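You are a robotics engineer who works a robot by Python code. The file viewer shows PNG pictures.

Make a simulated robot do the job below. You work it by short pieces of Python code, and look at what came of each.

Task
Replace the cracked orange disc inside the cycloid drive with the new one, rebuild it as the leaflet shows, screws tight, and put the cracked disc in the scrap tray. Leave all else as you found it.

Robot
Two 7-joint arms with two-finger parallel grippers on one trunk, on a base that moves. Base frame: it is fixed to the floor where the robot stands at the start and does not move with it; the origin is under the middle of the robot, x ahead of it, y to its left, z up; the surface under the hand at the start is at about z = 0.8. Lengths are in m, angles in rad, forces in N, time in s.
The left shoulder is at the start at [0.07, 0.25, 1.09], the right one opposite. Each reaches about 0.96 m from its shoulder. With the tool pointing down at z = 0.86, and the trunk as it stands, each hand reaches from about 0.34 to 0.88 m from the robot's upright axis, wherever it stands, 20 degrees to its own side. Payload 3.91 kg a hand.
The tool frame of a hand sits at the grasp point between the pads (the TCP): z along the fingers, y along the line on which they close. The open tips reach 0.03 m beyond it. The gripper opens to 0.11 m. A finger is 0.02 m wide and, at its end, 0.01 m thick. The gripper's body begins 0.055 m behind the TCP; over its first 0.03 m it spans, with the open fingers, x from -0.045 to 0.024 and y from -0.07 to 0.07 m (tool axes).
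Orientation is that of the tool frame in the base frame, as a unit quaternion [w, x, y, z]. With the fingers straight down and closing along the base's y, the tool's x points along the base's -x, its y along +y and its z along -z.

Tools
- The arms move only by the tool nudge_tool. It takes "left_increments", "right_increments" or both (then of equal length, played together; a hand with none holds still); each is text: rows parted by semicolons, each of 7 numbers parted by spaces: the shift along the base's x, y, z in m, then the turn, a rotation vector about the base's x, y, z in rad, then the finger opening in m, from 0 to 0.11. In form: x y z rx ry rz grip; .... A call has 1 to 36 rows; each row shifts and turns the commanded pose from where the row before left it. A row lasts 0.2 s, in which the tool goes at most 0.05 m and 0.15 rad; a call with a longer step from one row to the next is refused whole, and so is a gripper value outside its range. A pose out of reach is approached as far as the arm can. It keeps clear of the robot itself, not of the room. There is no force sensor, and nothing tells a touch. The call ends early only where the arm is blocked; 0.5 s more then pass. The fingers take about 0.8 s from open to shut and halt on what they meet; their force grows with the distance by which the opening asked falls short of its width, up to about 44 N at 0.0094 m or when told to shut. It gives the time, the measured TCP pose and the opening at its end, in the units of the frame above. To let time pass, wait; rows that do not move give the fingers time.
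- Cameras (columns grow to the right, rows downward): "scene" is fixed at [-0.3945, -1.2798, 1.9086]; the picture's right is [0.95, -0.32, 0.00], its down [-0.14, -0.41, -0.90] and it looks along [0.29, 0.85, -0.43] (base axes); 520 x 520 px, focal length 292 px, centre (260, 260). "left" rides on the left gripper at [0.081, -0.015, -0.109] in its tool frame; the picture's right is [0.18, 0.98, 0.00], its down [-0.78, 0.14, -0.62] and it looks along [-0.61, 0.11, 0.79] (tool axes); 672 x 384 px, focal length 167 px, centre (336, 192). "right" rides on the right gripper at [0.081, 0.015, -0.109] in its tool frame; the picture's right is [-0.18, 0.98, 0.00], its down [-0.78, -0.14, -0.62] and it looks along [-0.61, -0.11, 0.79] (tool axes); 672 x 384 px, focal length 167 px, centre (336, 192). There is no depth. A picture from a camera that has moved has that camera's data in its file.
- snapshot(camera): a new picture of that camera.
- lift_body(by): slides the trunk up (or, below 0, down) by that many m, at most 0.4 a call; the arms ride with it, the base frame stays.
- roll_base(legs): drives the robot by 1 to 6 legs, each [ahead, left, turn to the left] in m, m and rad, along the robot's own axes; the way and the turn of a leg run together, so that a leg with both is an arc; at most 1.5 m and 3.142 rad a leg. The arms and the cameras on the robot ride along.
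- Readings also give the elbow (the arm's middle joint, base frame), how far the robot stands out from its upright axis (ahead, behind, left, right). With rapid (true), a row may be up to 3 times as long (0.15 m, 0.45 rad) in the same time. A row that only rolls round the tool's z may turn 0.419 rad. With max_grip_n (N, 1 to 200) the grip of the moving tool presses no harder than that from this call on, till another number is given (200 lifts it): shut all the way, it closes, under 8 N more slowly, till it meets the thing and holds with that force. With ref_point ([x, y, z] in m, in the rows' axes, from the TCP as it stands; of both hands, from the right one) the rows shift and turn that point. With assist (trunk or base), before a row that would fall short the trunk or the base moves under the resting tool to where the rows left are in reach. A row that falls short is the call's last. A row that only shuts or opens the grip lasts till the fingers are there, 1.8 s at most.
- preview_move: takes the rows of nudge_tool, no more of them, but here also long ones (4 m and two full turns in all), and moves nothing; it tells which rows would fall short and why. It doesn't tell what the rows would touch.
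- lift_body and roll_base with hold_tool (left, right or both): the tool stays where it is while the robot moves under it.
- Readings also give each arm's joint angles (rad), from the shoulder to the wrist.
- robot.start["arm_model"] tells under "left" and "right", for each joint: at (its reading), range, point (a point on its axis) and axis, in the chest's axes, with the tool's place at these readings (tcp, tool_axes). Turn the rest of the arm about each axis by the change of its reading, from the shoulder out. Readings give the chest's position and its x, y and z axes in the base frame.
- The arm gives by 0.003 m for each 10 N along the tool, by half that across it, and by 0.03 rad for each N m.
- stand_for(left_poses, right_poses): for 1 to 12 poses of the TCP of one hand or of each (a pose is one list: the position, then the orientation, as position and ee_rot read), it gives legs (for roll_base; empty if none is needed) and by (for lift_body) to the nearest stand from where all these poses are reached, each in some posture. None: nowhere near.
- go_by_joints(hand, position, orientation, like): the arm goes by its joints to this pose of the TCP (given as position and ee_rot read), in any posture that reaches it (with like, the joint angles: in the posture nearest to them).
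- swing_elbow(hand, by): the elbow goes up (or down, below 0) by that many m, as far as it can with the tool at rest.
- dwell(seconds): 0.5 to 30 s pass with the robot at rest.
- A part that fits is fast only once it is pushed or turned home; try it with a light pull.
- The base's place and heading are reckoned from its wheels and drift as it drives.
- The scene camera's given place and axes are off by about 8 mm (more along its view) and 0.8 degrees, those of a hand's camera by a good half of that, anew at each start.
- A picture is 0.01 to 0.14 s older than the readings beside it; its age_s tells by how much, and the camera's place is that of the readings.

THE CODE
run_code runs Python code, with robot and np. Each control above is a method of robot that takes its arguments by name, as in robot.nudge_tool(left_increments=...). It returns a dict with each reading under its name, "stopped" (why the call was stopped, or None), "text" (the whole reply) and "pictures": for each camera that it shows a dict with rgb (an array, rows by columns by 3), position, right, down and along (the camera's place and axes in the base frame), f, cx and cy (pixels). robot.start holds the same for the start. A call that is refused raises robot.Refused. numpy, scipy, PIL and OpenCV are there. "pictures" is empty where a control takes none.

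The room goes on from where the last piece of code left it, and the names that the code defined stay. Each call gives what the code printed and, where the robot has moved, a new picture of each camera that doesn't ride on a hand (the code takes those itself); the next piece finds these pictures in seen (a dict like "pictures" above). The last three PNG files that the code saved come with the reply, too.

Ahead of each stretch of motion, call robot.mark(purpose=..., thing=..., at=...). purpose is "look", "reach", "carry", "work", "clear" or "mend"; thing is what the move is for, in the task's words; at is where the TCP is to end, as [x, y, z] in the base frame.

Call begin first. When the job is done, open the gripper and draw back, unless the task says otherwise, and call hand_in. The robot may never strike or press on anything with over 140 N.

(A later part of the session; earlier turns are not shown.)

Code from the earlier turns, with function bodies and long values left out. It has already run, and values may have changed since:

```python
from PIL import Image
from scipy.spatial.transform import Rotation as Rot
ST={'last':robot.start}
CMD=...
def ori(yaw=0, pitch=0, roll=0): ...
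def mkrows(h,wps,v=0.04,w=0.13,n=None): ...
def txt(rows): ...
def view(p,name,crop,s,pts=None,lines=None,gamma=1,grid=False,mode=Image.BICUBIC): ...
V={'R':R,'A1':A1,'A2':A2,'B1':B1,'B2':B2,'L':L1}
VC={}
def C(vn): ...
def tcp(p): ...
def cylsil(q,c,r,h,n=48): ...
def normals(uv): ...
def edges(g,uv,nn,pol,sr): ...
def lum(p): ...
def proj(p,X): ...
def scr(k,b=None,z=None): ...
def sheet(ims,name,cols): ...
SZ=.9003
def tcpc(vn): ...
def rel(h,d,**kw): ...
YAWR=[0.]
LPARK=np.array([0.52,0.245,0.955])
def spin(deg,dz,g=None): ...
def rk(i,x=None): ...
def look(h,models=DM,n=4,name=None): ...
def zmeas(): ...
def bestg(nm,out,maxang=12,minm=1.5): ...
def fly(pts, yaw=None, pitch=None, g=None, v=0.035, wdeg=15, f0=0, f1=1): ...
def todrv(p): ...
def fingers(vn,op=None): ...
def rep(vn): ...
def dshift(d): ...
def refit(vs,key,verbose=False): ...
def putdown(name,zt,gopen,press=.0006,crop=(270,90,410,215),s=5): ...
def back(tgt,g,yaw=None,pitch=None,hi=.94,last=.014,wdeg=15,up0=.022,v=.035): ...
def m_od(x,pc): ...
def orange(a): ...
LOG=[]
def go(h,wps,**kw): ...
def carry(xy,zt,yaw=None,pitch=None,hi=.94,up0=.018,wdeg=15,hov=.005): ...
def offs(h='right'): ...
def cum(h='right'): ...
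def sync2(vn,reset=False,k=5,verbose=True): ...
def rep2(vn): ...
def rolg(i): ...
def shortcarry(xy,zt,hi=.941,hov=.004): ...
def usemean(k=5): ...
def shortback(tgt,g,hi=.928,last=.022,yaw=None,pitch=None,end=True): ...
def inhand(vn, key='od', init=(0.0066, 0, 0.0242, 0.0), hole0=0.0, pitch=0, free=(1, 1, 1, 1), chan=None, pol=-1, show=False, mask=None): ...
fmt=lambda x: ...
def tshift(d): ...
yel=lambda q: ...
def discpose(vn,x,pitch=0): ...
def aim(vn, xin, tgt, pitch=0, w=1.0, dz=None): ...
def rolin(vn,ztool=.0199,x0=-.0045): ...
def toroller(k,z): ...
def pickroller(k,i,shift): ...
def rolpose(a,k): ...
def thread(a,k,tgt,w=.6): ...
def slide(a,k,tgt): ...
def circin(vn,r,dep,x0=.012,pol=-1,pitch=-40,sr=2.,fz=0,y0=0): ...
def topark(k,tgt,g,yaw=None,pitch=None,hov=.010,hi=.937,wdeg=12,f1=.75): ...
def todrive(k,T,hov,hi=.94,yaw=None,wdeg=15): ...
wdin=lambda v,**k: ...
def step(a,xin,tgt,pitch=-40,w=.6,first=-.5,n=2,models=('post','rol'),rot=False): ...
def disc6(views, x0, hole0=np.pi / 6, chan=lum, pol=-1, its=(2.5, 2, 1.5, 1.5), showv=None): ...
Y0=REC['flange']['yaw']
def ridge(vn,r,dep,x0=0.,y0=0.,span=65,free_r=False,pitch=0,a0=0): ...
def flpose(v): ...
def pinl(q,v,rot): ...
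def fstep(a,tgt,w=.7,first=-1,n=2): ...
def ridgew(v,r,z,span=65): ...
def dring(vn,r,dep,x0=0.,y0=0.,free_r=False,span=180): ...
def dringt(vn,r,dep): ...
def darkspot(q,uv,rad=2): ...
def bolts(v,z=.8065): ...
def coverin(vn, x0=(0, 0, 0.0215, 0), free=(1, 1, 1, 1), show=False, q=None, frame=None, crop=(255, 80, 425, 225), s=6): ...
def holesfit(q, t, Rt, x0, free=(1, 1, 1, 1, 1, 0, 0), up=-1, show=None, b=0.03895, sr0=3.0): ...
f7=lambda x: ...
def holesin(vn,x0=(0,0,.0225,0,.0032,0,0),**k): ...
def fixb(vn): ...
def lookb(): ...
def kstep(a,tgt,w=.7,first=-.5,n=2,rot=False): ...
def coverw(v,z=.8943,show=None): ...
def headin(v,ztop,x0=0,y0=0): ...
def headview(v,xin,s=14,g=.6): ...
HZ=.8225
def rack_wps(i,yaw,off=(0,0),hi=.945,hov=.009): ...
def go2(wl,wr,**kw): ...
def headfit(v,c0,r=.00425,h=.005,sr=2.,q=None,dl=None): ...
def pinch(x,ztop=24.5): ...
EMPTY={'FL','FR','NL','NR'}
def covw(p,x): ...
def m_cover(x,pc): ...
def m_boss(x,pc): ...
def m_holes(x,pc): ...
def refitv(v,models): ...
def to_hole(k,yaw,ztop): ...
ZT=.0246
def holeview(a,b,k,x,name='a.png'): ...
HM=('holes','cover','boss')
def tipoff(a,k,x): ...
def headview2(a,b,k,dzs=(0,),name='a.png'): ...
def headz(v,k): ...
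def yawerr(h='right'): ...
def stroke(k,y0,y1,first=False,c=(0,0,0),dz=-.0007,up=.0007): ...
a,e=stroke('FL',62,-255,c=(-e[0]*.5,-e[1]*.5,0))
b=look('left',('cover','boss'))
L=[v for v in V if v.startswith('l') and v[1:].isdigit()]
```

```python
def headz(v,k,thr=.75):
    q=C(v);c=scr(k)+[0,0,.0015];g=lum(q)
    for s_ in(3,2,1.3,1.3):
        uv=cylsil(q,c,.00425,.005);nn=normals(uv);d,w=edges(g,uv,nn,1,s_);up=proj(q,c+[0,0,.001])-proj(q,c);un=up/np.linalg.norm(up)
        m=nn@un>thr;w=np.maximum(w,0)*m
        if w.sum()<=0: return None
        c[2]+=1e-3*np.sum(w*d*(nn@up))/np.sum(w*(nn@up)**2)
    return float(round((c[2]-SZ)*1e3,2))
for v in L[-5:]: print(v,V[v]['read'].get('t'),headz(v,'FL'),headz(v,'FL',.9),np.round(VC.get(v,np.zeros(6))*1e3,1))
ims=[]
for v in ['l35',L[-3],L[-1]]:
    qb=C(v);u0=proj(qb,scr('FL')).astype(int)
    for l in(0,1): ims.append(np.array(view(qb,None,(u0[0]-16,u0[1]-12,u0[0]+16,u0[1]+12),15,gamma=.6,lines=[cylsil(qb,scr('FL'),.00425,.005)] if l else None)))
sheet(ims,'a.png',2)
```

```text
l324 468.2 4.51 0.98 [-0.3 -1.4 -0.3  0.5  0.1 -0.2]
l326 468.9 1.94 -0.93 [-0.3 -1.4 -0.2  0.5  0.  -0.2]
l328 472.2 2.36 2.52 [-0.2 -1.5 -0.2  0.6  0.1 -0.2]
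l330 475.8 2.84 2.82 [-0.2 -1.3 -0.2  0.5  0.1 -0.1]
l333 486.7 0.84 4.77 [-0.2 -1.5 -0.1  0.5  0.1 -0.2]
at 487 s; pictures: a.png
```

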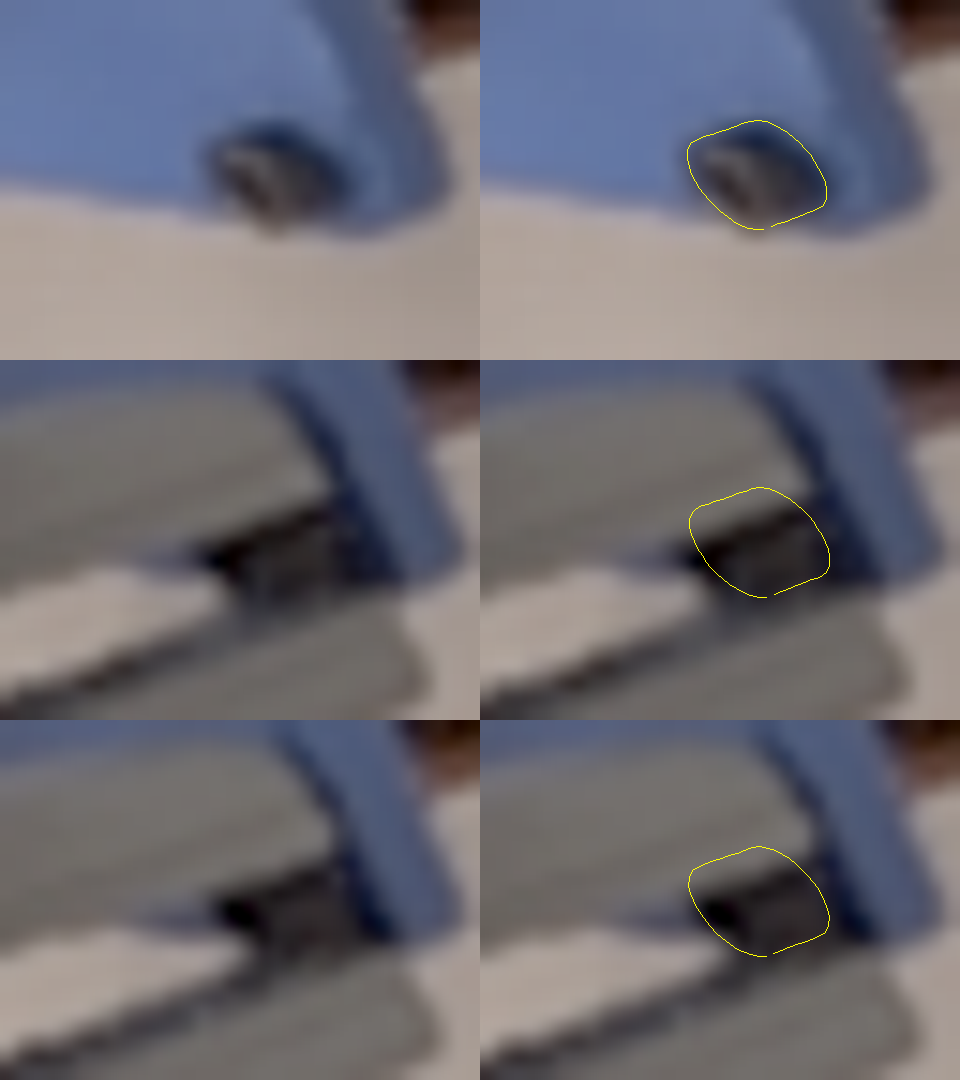

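```python
a,e=stroke('FL',62,-255,c=(0,0,0),dz=-.0005,up=.0007)
b=look('left',('cover','boss'));print(headz(b,'FL'))
def lv(vs,k,name='a.png'):
    ims=[]
    for v in vs:
        qb=C(v);u0=proj(qb,scr(k))
        for l in(0,1): ims.append(np.array(view(qb,None,(int(u0[0])-16,int(u0[1])-12,int(u0[0])+16,int(u0[1])+12),15,gamma=.6,lines=[cylsil(qb,scr(k),.00425,.005)] if l else None)))
    sheet(ims,name,2)
lv(['l35','l333',b],'FL')
```

```text
t 493.8 tcp-screw [ 0.1  0.1 24.3] zm 25.0 open 0.0087 rot [ 0.02 -0.16 -0.3 ] head 0.22 q7 2.704
2.46
at 494 s; pictures: scene, a.png
```

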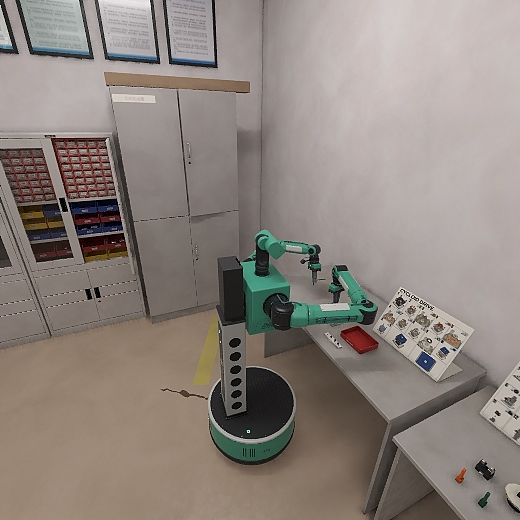

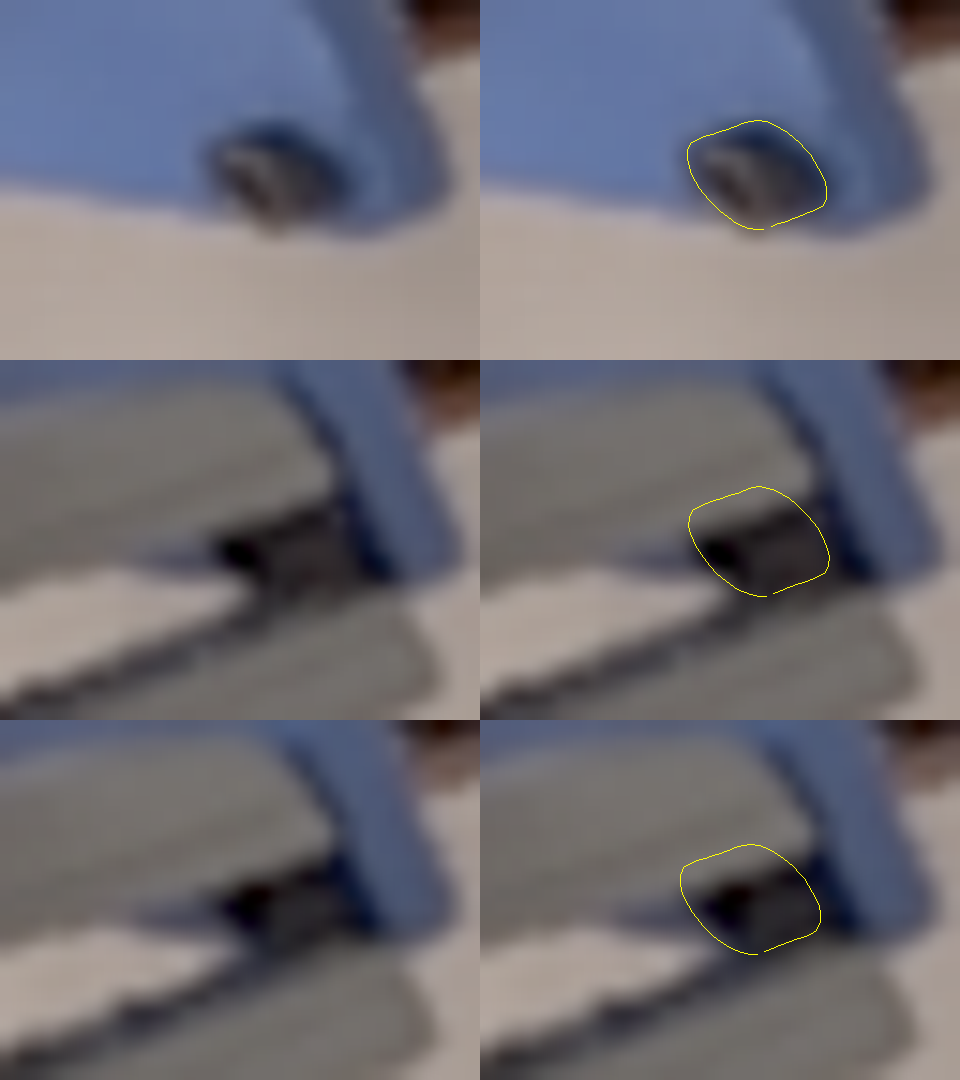

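```python
robot.mark(purpose='clear',thing='cover screw',at=list(CMD['right']['p']+[0,0,.02]))
sync2(a,k=6)
p0=CMD['right']['p'].copy();CMD['right']['p']=p0+[0,0,.014]
wp=[dict(g=.018,n=1),dict(p=p0+[0,0,.014],n=1)]+rack_wps(3,5.9-180,hi=.955)
CMD['right']['p']=p0
rows,_=mkrows('right',wp);print(len(rows),robot.preview_move(right_increments=txt(rows))['text'][:500]);print(rk(3),rk(4),YAWR, Y0)
YAWR[0]=-255
```

```text
offset now-mean [-0.31 -0.   -1.03] n 5
13 every row is in reach
[ 0.4124 -0.1767  0.81  ] [ 0.4092 -0.1448  0.81  ] [-174.1] 5.901465289847479
at 494 s; pictures: scene
```

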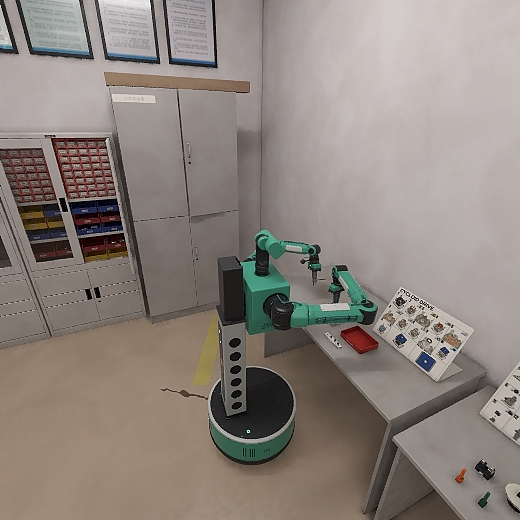

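```python
def to_rack(i,yaw,off=(0,0),hi=.955):
    p0=CMD['right']['p'].copy();CMD['right']['p']=p0+[0,0,.014]
    wp=[dict(g=.018,n=1),dict(p=p0+[0,0,.014],n=1)]+rack_wps(i,yaw,off=off,hi=hi)
    CMD['right']['p']=p0;go('right',wp,rapid=True)
    a=look('right',('racko',));x=headin(a,zmeas()-HZ);print(zmeas(),tcpc(a)[0],x);return a,x
a,x=to_rack(3,Y0)
b=look('left',('cover','boss'));print('FL height',headz(b,'FL'));lv(['l35',b],'FL','b.png')
```

```text
right t=498.2 tcp [ 0.4115 -0.177   0.8582] err [-0.9 -0.2  1. ] rot [ 0.09 -0.   -0.03] open 0.0183 q [ 1.35  0.87 -1.46  2.31 -1.72  1.62 -1.81] elb z 1.0367
0.8579977990864092 [ 0.4119 -0.1777  0.8573] [ 0.3   0.38 35.5   0.24]
FL height 0.13
at 498 s; pictures: scene, b.png
```

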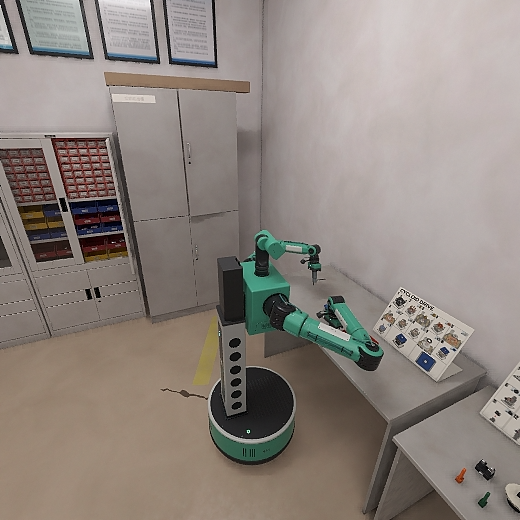

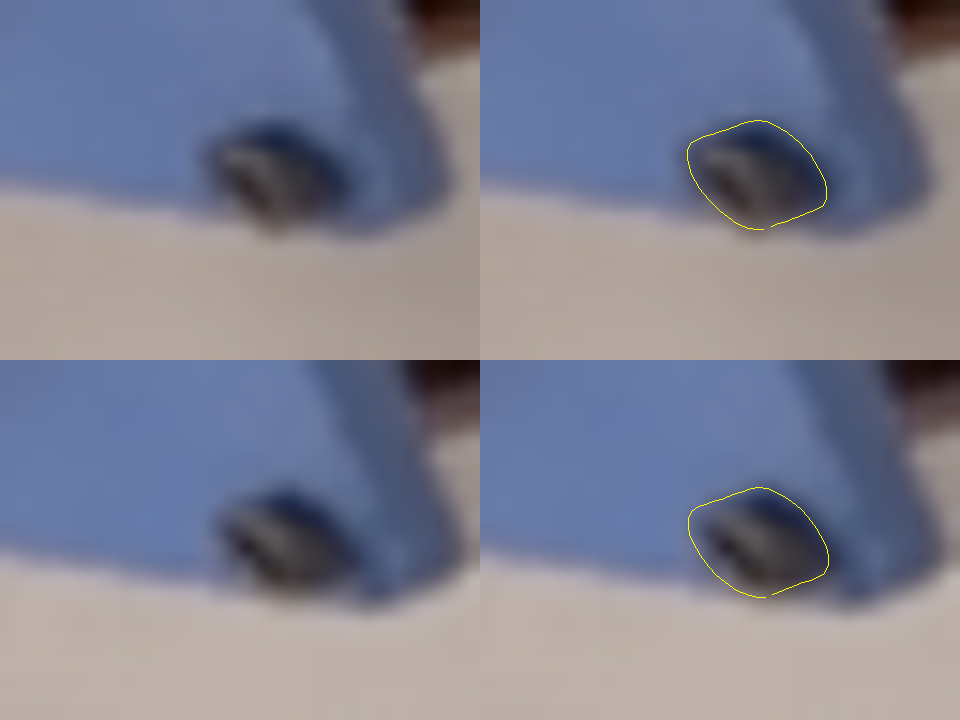

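```python
im0=headview(a,x);a,x2=pinch(x);sheet([im0,headview(a,x2)],'a.png',2)
```

```text
0.8471 [-0.71  0.31 24.63  0.17]
right t=500.3 tcp [ 0.4119 -0.1787  0.8473] err [-0.7 -2.6  1.2] rot [-0.   -0.02 -0.22] open 0.0088 q [ 1.33  0.87 -1.47  2.31 -1.74  1.61 -1.81] elb z 1.0272
0.8471 [-1.26 -0.63 24.61 -0.41]
at 500 s; pictures: scene, a.png
```

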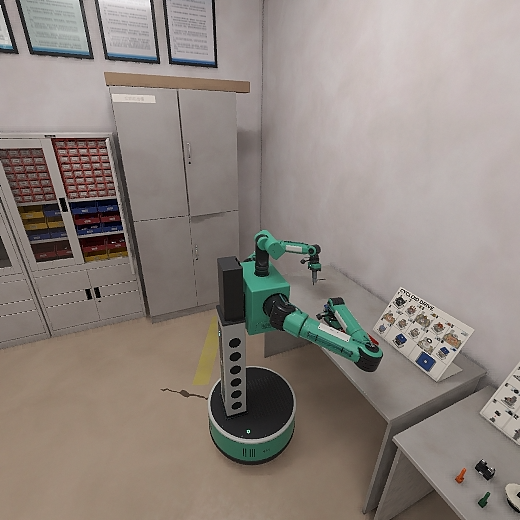

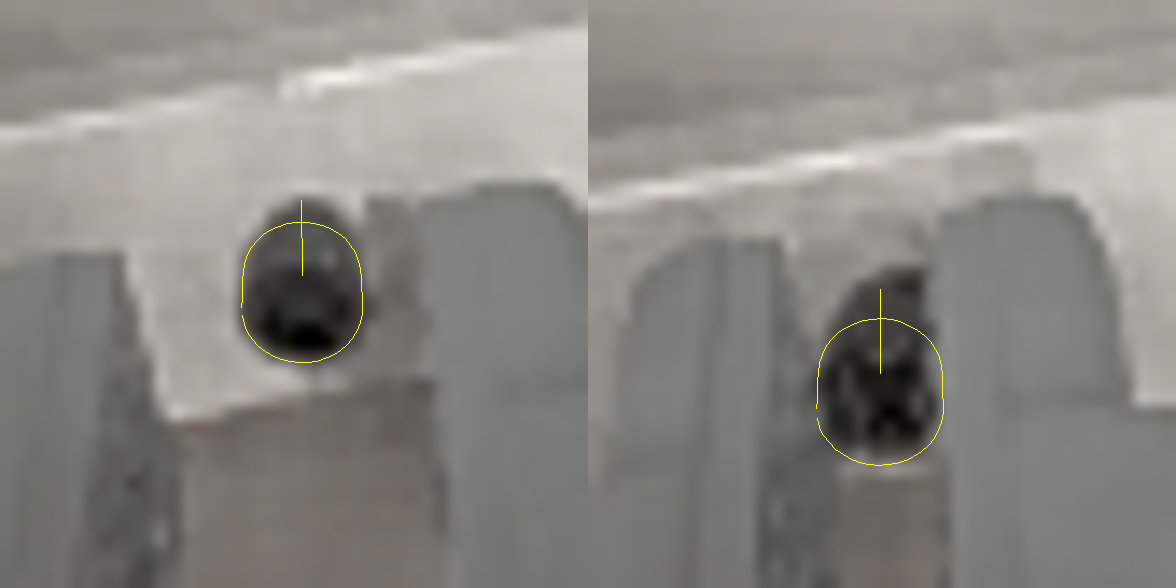

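```python
R_=[v for v in V if v.startswith('r') and v[1:].isdigit()][-3:]
for v in R_: print(v,tcp(V[v])[0],tcpc(v)[0],V[v]['read']['right_position'],V[v]['read']['right_opening'])
for l in LOG[-4:]: print(np.round(l['d']*1e3,2),l['read'],l['cam'])
print(CMD['right']['p'],rk(3))
sheet([np.array(view(V[v],None,(290,120,380,200),7,gamma=.8)) for v in R_],'a.png',3)
```

```text
r336 [ 0.4115 -0.177   0.8582] [ 0.4119 -0.1777  0.8573] [0.4107, -0.1783, 0.8578] 0.0183
r338 [ 0.4115 -0.1786  0.8473] [ 0.4113 -0.1776  0.8467] [0.4107, -0.1799, 0.8474] 0.0145
r339 [ 0.4119 -0.1787  0.8473] [ 0.4118 -0.1777  0.8466] [0.4112, -0.18, 0.8474] 0.0088
[0.  0.  0.2] [0.5529 0.0195 0.925 ] [0.5531 0.0223 0.9255]
[-140.28 -198.17  -68.46] [ 0.4107 -0.1783  0.8578] [ 0.4115 -0.177   0.8582]
[ -0.3    0.31 -11.  ] [ 0.4107 -0.1799  0.8474] [ 0.4115 -0.1786  0.8473]
[ 0.54  0.31 -0.06] [ 0.4112 -0.18    0.8474] [ 0.4119 -0.1787  0.8473]
[ 0.4126 -0.1761  0.8461] [ 0.4124 -0.1767  0.81  ]
at 500 s; pictures: a.png
```

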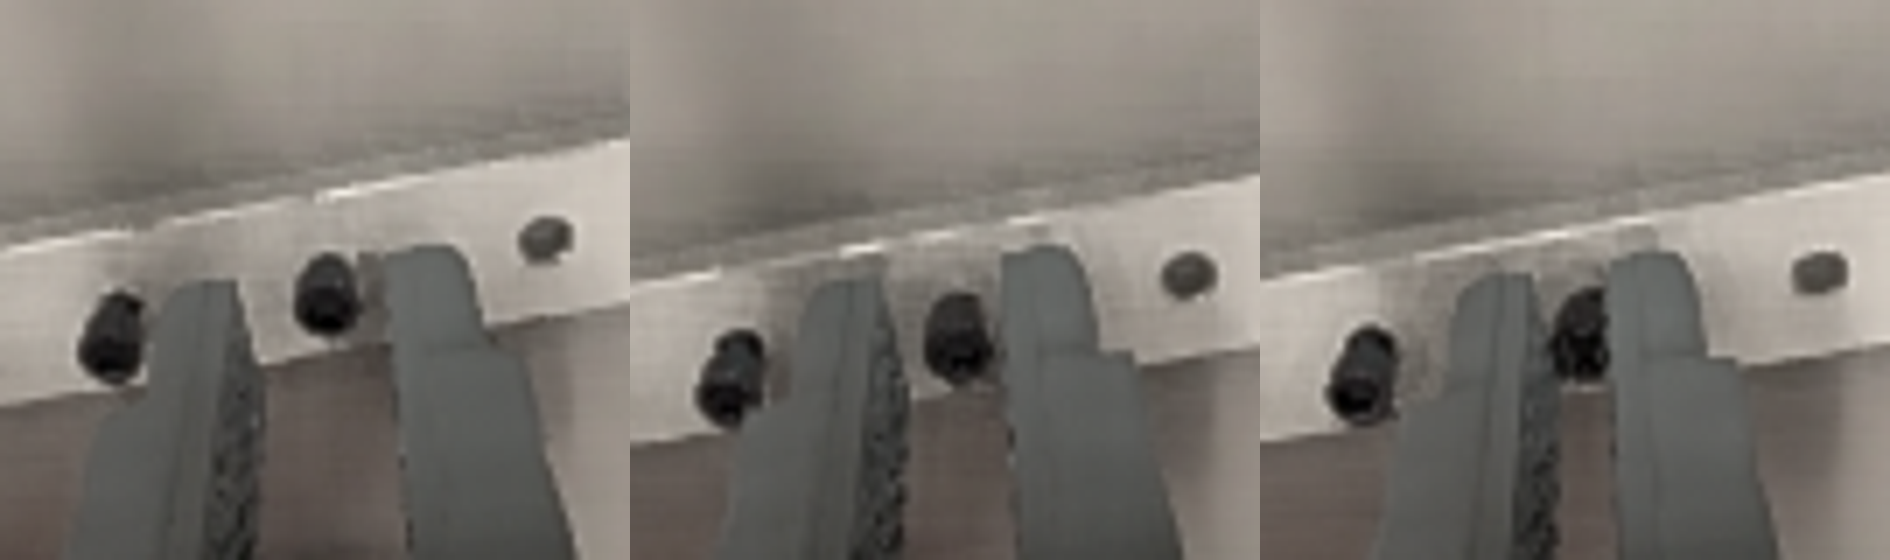

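```python
usemean(6);print(CMD['right']['p'],ZT)
to_hole('NR',60,.0246);EMPTY.discard('NR')
a=look('right',HM);b=look('left',('cover','boss'));XS_=[0,-.0001,.0246];holeview(a,b,'NR',XS_);print(zmeas(),ST['move']['right_opening'],tcpc(a)[0]-scr('NR'))
```

```text
[ 0.4126 -0.1761  0.8461] 0.0246
right t=502.6 tcp [ 0.4826 -0.0633  0.9393] err [-0.   0.8  0.9] rot [0.27 0.34 0.16] open 0.0088 q [ 1.5   0.52 -1.39  2.   -1.56  1.73 -2.7 ] elb z 1.0692
tip-post [-0.54  0.17] tip z 897.13 head z 914.13
0.9387929933407719 0.0088 [-0.0004  0.      0.0384]
at 503 s; pictures: scene, a.png
```

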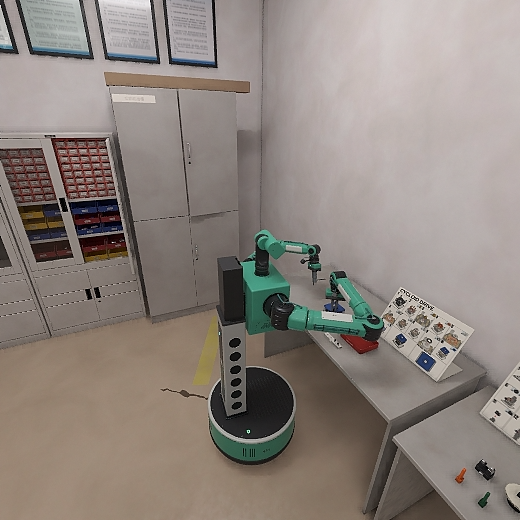

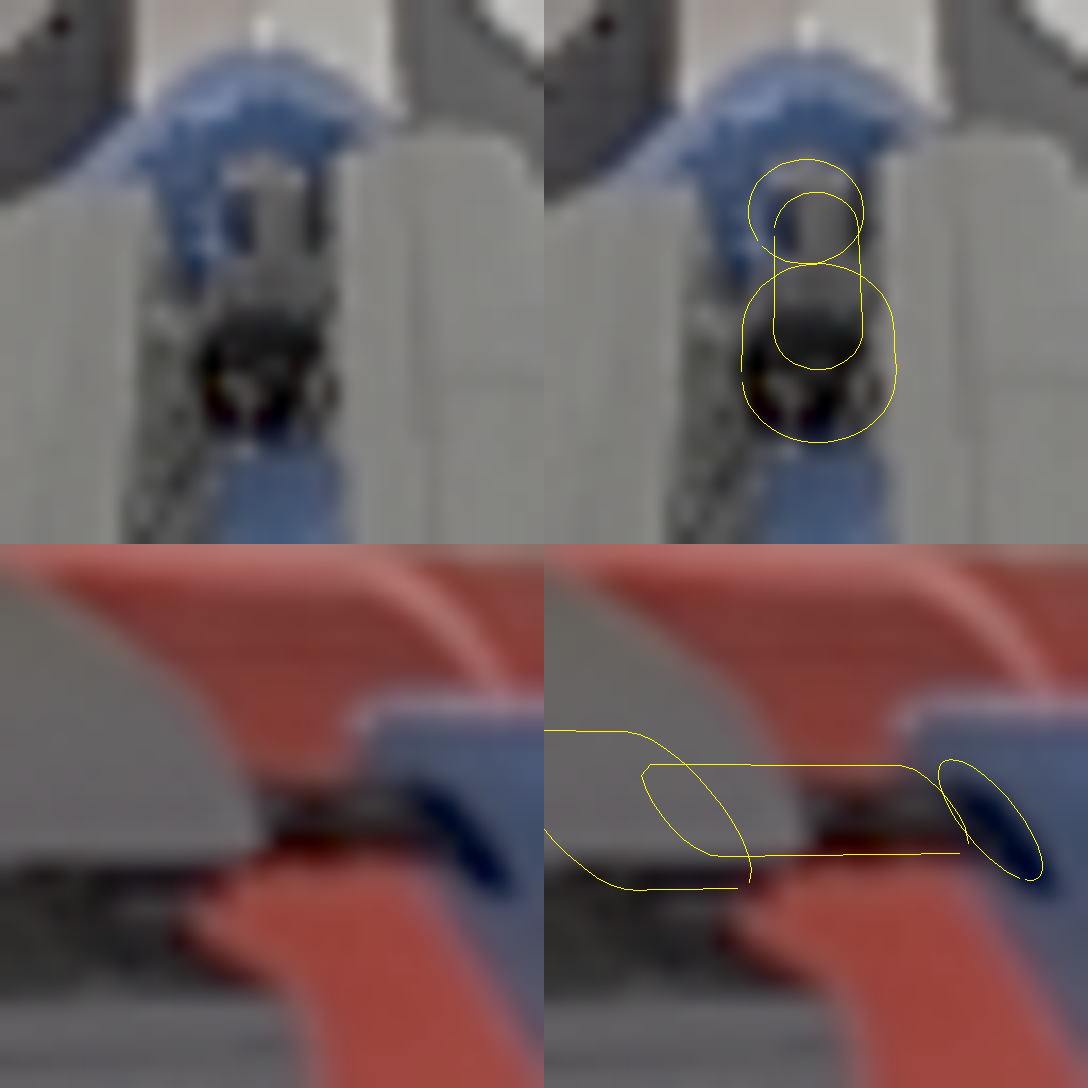

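```python
sync2(a,reset=True)
go('right',[rel('right',[.35,-.1,-3],n=1),rel('right',[.35,-.1,-8.3],n=2),dict(n=1)])
a=look('right',HM);b=look('left',('cover','boss'));holeview(a,b,'NR',XS_);sync2(a);print(zmeas(),ST['move']['right_opening'],tcpc(a)[0]-scr('NR'))
```

```text
offset now-mean [0. 0. 0.] n 1
right t=503.4 tcp [ 0.4819 -0.064   0.9314] err [-0.7  0.2  1. ] rot [0.26 0.27 0.11] open 0.0088 q [ 1.49  0.52 -1.4   2.   -1.57  1.72 -2.7 ] elb z 1.0631
tip-post [-0.35 -0.27] tip z 889.15 head z 906.15
offset now-mean [-0.11 -0.17  0.16] n 2
0.931471008197216 0.0088 [-0.0002 -0.0004  0.0305]
at 503 s; pictures: scene, a.png
```

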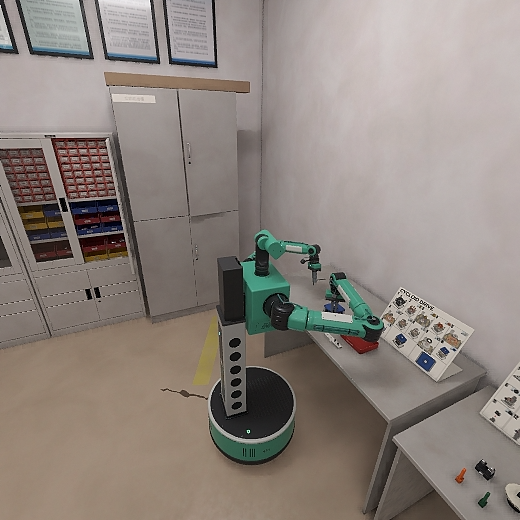

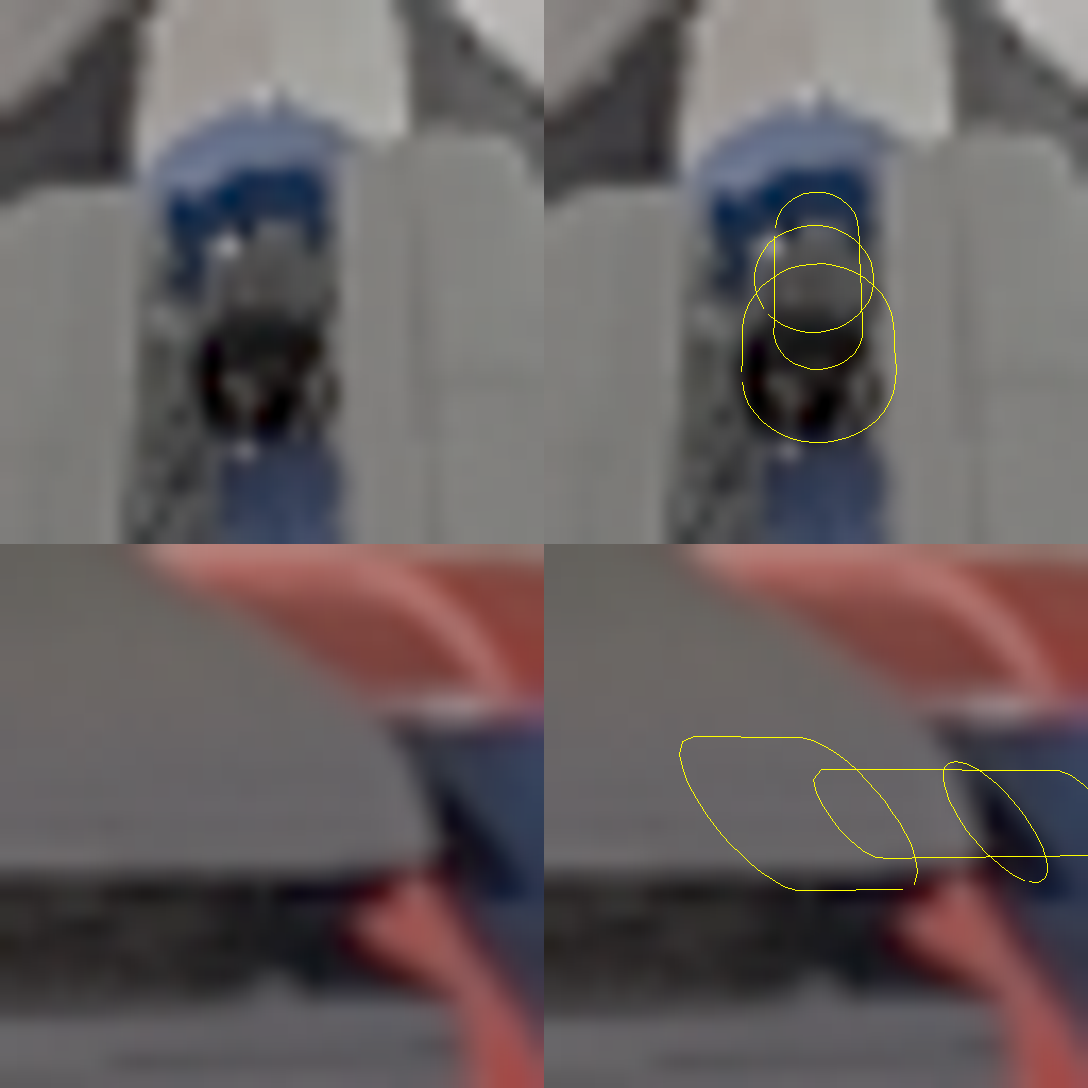

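```python
def start_screw(k,a,y1,c=None):
    e=(tcpc(a)[0]-scr(k))*1e3;c=-e[:2]*.6 if c is None else c
    robot.mark(purpose='work',thing='cover screw (screw in)',at=list(scr(k)+[0,0,.0255]))
    p0=CMD['right']['p'].copy();p1=p0+np.r_[c,27.6-e[2]]*1e-3;CMD['right']['p']=p1
    wp=[dict(p=p1,n=2),dict(n=1)]+spin(y1-YAWR[0],-.0012);CMD['right']['p']=p0
    rows,_=mkrows('right',wp);t_=robot.preview_move(right_increments=txt(rows))['text'];assert t_.startswith('every'),t_
    go('right',wp,rapid=True,quiet=True)
    a=look('right',HM,n=3);e=(tcpc(a)[0]-scr(k))*1e3
    print('t',ST['move']['t'],'tcp-screw',e.round(1),'zm',round((zmeas()-SZ)*1e3,1),'open',ST['move']['right_opening'],'rot',yawerr(),'head',headz(a,k),'q7',ST['move']['right_joint angles'][6]);return a,e
a,e=start_screw('NR',a,-255)
b=look('left',('cover','boss'));headview2(a,b,'NR',(.002,));B1=b
```

```text
t 507.2 tcp-screw [ 0.1  0.8 26.8] zm 27.7 open 0.0087 rot [-0.21 -0.27 -0.21] head 3.91 q7 2.801
at 507 s; pictures: scene, a.png
```

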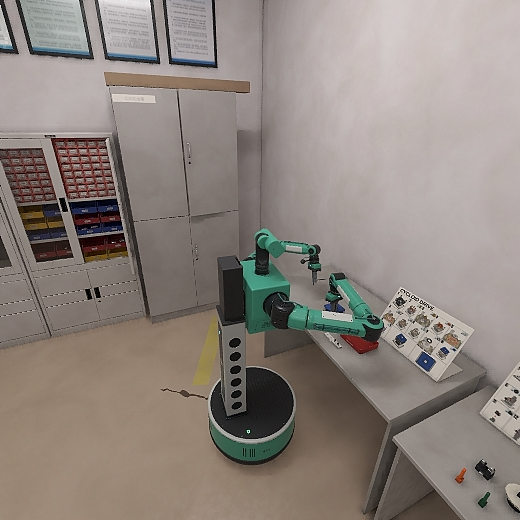

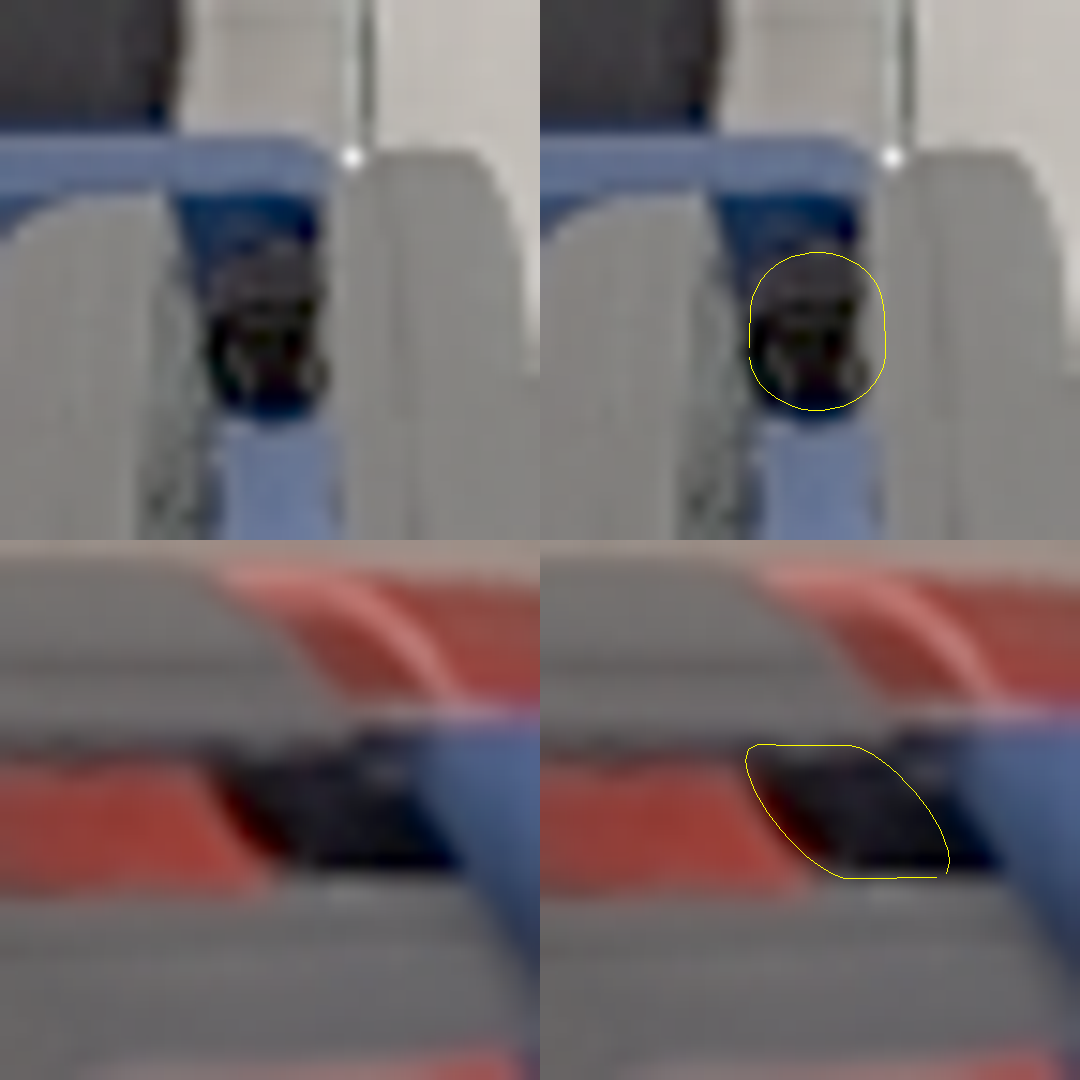

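```python
h=headz(B1,'NR');print('h',h)
def spin_in(k,y0,y1,e,h,h0,nmax=4):
    for i in range(nmax):
        a,e=stroke(k,y0,y1,c=(-e[0]*.4,-e[1]*.4,0),dz=-.0007,up=.0007+np.clip((25.6-e[2])*.6,-.8,.6)*1e-3)
        b=look('left',('cover','boss'),n=6);h1=headz(b,k);print('   left height',h1)
        if h1 is None or h-h1<.3 or h1<h0+.35: break
        h=h1
    return a,b,e
a,b,e=spin_in('NR',62,-255,e,h,.2,3);lv([B1,b],'NR')
```

```text
h 2.46
t 514.3 tcp-screw [ 0.8  0.4 24.8] zm 25.2 open 0.0085 rot [ 0.34 -0.12 -0.3 ] head 2.8 q7 2.793
   left height 1.27
t 521.4 tcp-screw [-0.1  0.3 25.5] zm 25.9 open 0.0084 rot [ 0.18 -0.14 -0.46] head 2.2 q7 2.8
   left height 0.61
t 528.5 tcp-screw [ 0.2  0.6 24.9] zm 25.3 open 0.0084 rot [ 0.13 -0.39 -0.62] head 0.92 q7 2.803
   left height -0.29
at 528 s; pictures: scene, a.png
```

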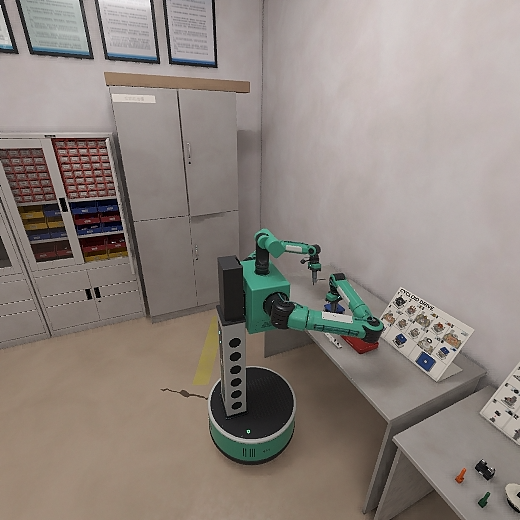

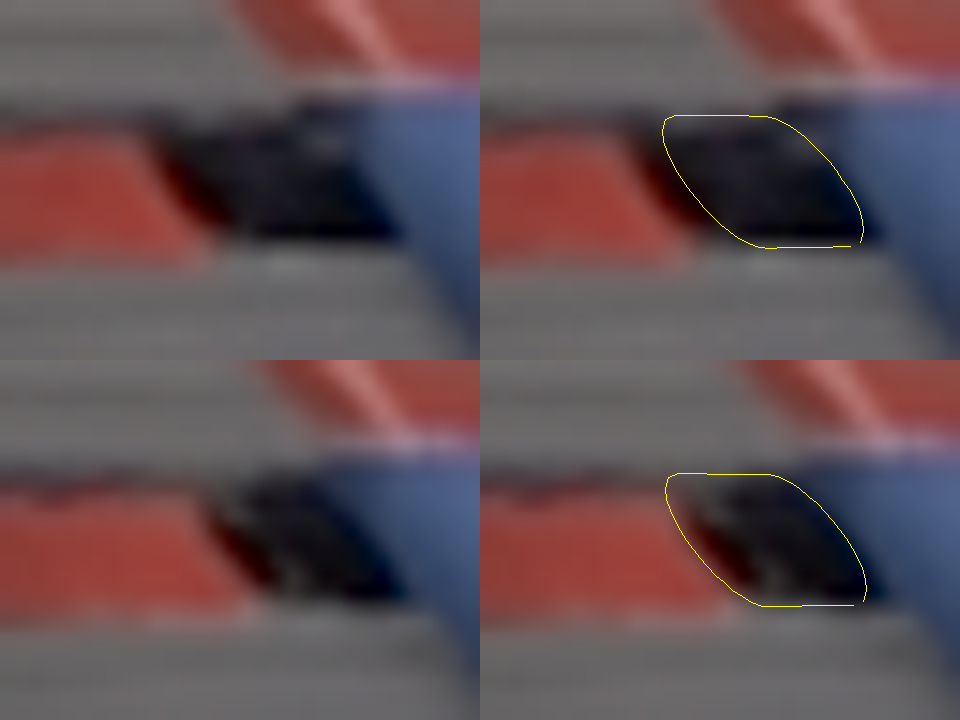

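```python
robot.mark(purpose='clear',thing='cover screw',at=list(CMD['right']['p']+[0,0,.02]))
sync2(a,k=6)
a,x=to_rack(2,Y0,hi=.945)
b=look('left',('cover','boss'),n=6);print('heights',headz(b,'FL'),headz(b,'NR'));lv(['l35',b],'NR','b.png');Image.fromarray(headview(a,x)).save('a.png')
```

```text
offset now-mean [ 0.32  0.81 -0.8 ] n 3
right t=533.4 tcp [ 0.4138 -0.208   0.8558] err [-1.8  0.6 -1.4] rot [0.18 0.19 0.09] open 0.0181 q [ 1.3   0.96 -1.42  2.31 -1.74  1.62 -1.9 ] elb z 1.0321
0.8558568635320675 [ 0.4146 -0.2081  0.8552] [-2.08 -1.13 33.35  0.26]
heights -0.09 -0.73
at 533 s; pictures: scene, b.png, a.png
```

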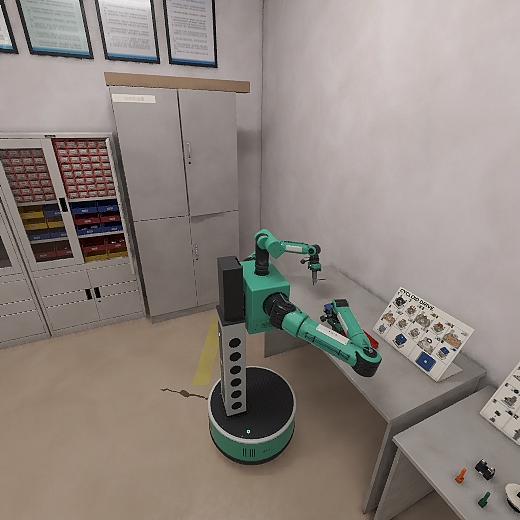

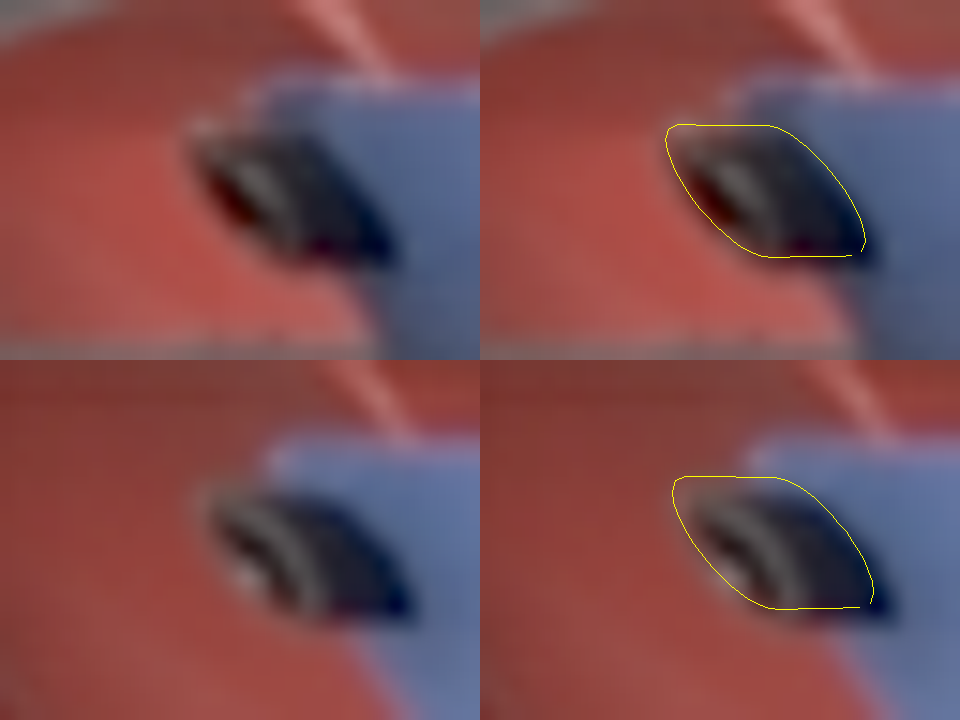

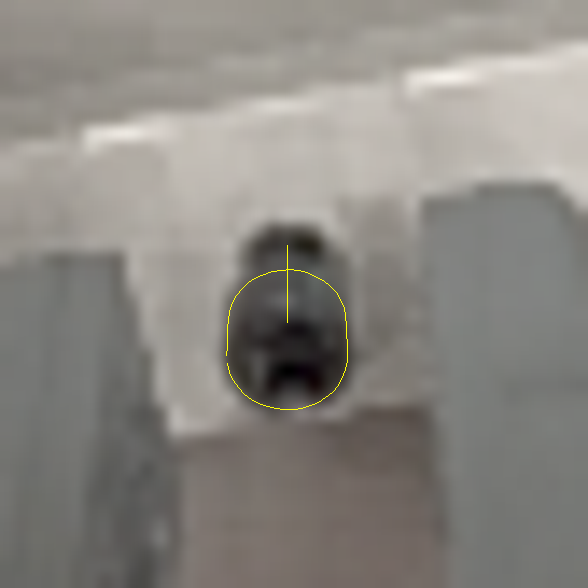

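```python
def down_turn(x,yaw,f=.8,ztop=24.5):
    d=tshift([x[0]*f,x[1]*f,x[2]-ztop])*1e-3;p0=CMD['right']['p'].copy();y0=YAWR[0];m=max(2,int(np.ceil(abs(yaw-y0)/19)))
    go('right',[dict(p=p0+d*np.r_[min(1,2*j/m),min(1,2*j/m),j/m],R=ori(y0+(yaw-y0)*j/m),n=1,**({'g':.014} if j==m else {})) for j in range(1,m+1)]+[dict(n=1)],rapid=True);YAWR[0]=yaw
    a=look('right',('racko',));z=(zmeas()*2+tcpc(a)[0][2])/3;x=headin(a,z-HZ);print(round(z,4),x,tcpc(a)[0]);return a,x
a0,x0=a,x
a,x=down_turn(x,58);Image.fromarray(headview(a,x)).save('a.png')
t,Rt=tcpc(a);print('head-hole',(t+Rt.apply(x[:3]/1e3)-rk(2))*1e3)
```

```text
right t=534.7 tcp [ 0.4173 -0.2093  0.8494] err [0.  0.1 1. ] rot [0.04 0.06 0.02] open 0.0146 q [ 1.31  0.96 -1.47  2.3  -1.76  1.59 -2.82] elb z 1.036
0.8478 [-1.15  0.52 25.29  0.4 ] [ 0.4166 -0.2097  0.8473]
head-hole [ 1.1713  0.2401 11.9577]
at 535 s; pictures: scene, a.png
```

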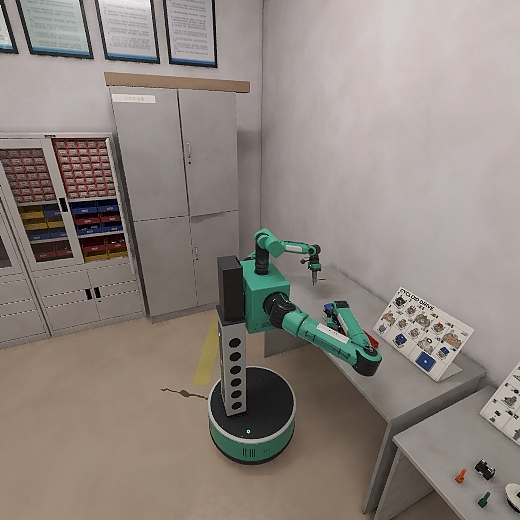

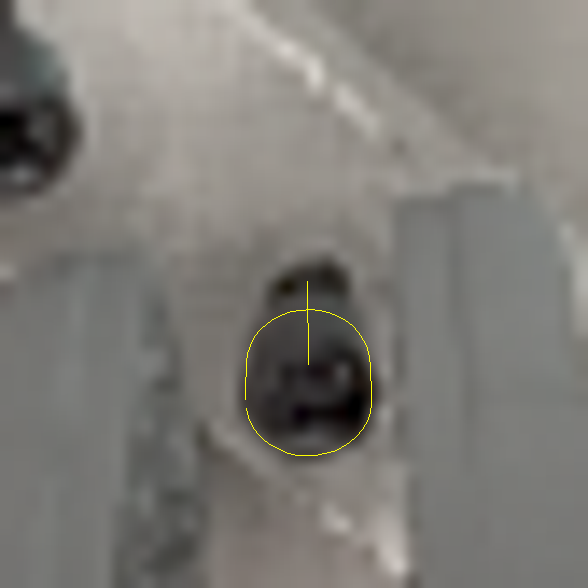

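```python
go('right',[rel('right',tshift([-.6,.4,.4]),g=.002,n=1),dict(n=3)])
a=look('right',('racko',));z=(zmeas()*2+tcpc(a)[0][2])/3;x=headin(a,z-HZ);print(round(z,4),x,ST['move']['right_opening']);im0=headview(a,x);ZT2=z-HZ
assert .008<ST['move']['right_opening']<.0095
usemean(6)
to_hole('FR',55,.0246);EMPTY.discard('FR')
a=look('right',HM);b=look('left',('cover','boss'),n=6);XS_=[0,-.0001,.0246];holeview(a,b,'FR',XS_);print(zmeas(),ST['move']['right_opening'],tcpc(a)[0]-scr('FR'));Image.fromarray(im0).save('b.png')
```

```text
right t=535.8 tcp [ 0.4171 -0.2089  0.8466] err [-0.2 -0.2 -1.3] rot [-0.07  0.11  0.01] open 0.0089 q [ 1.31  0.96 -1.47  2.3  -1.76  1.59 -2.82] elb z 1.0371
0.8468 [-1.47 -0.66 24.27 -0.42] 0.0089
right t=539.1 tcp [ 0.5592 -0.057   0.9369] err [-0.9 -0.7 -1.5] rot [ 0.18  0.11 -0.26] open 0.0089 q [ 1.52  0.45 -1.4   1.76 -1.59  1.72 -2.8 ] elb z 1.0709
tip-post [-0.57 -0.9 ] tip z 896.7 head z 913.7
0.9378350882588278 0.0089 [-0.0006 -0.001   0.038 ]
at 539 s; pictures: scene, a.png, b.png
```

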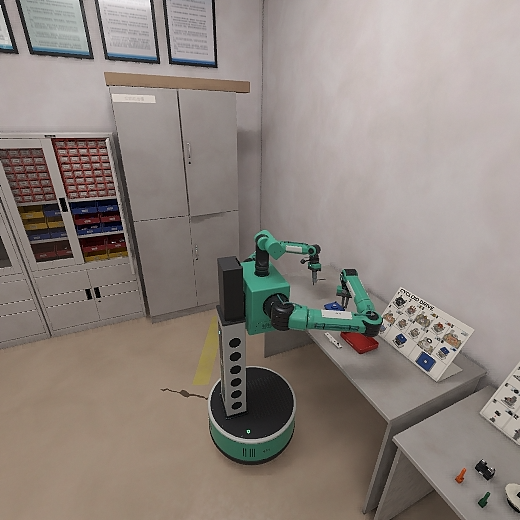

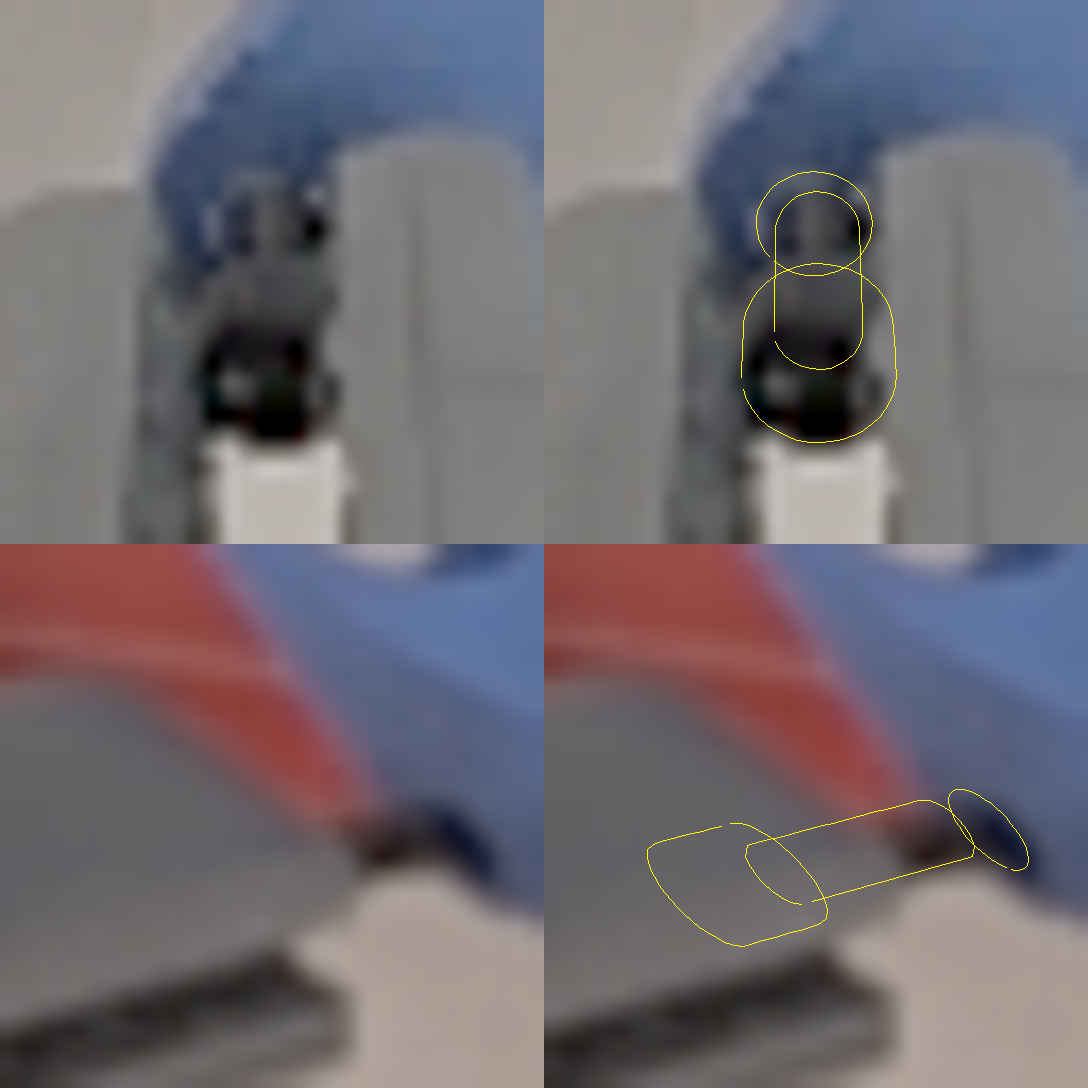

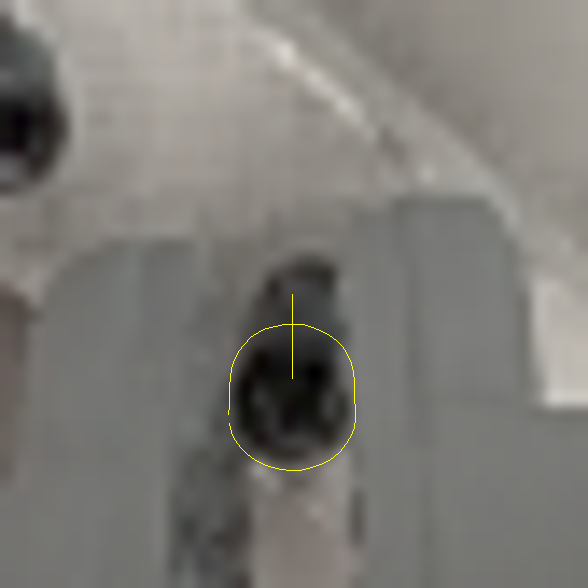

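```python
sync2(a,reset=True)
go('right',[rel('right',[.4,.65,-1.5],n=1),rel('right',[.4,.65,-7.8],n=2),dict(n=1)])
a=look('right',HM);b=look('left',('cover','boss'));holeview(a,b,'FR',XS_);sync2(a);print(zmeas(),ST['move']['right_opening'],tcpc(a)[0]-scr('FR'))
```

```text
offset now-mean [0. 0. 0.] n 1
right t=540.0 tcp [ 0.5596 -0.0567  0.9292] err [-0.4 -0.1 -1.4] rot [ 0.14  0.19 -0.12] open 0.0089 q [ 1.51  0.45 -1.41  1.76 -1.6   1.71 -2.8 ] elb z 1.0714
tip-post [ 0.16 -0.81] tip z 888.38 head z 905.38
offset now-mean [ 0.19 -0.26 -0.26] n 2
0.9291764585049247 0.0089 [ 0.0002 -0.0009  0.0297]
at 540 s; pictures: scene, a.png
```

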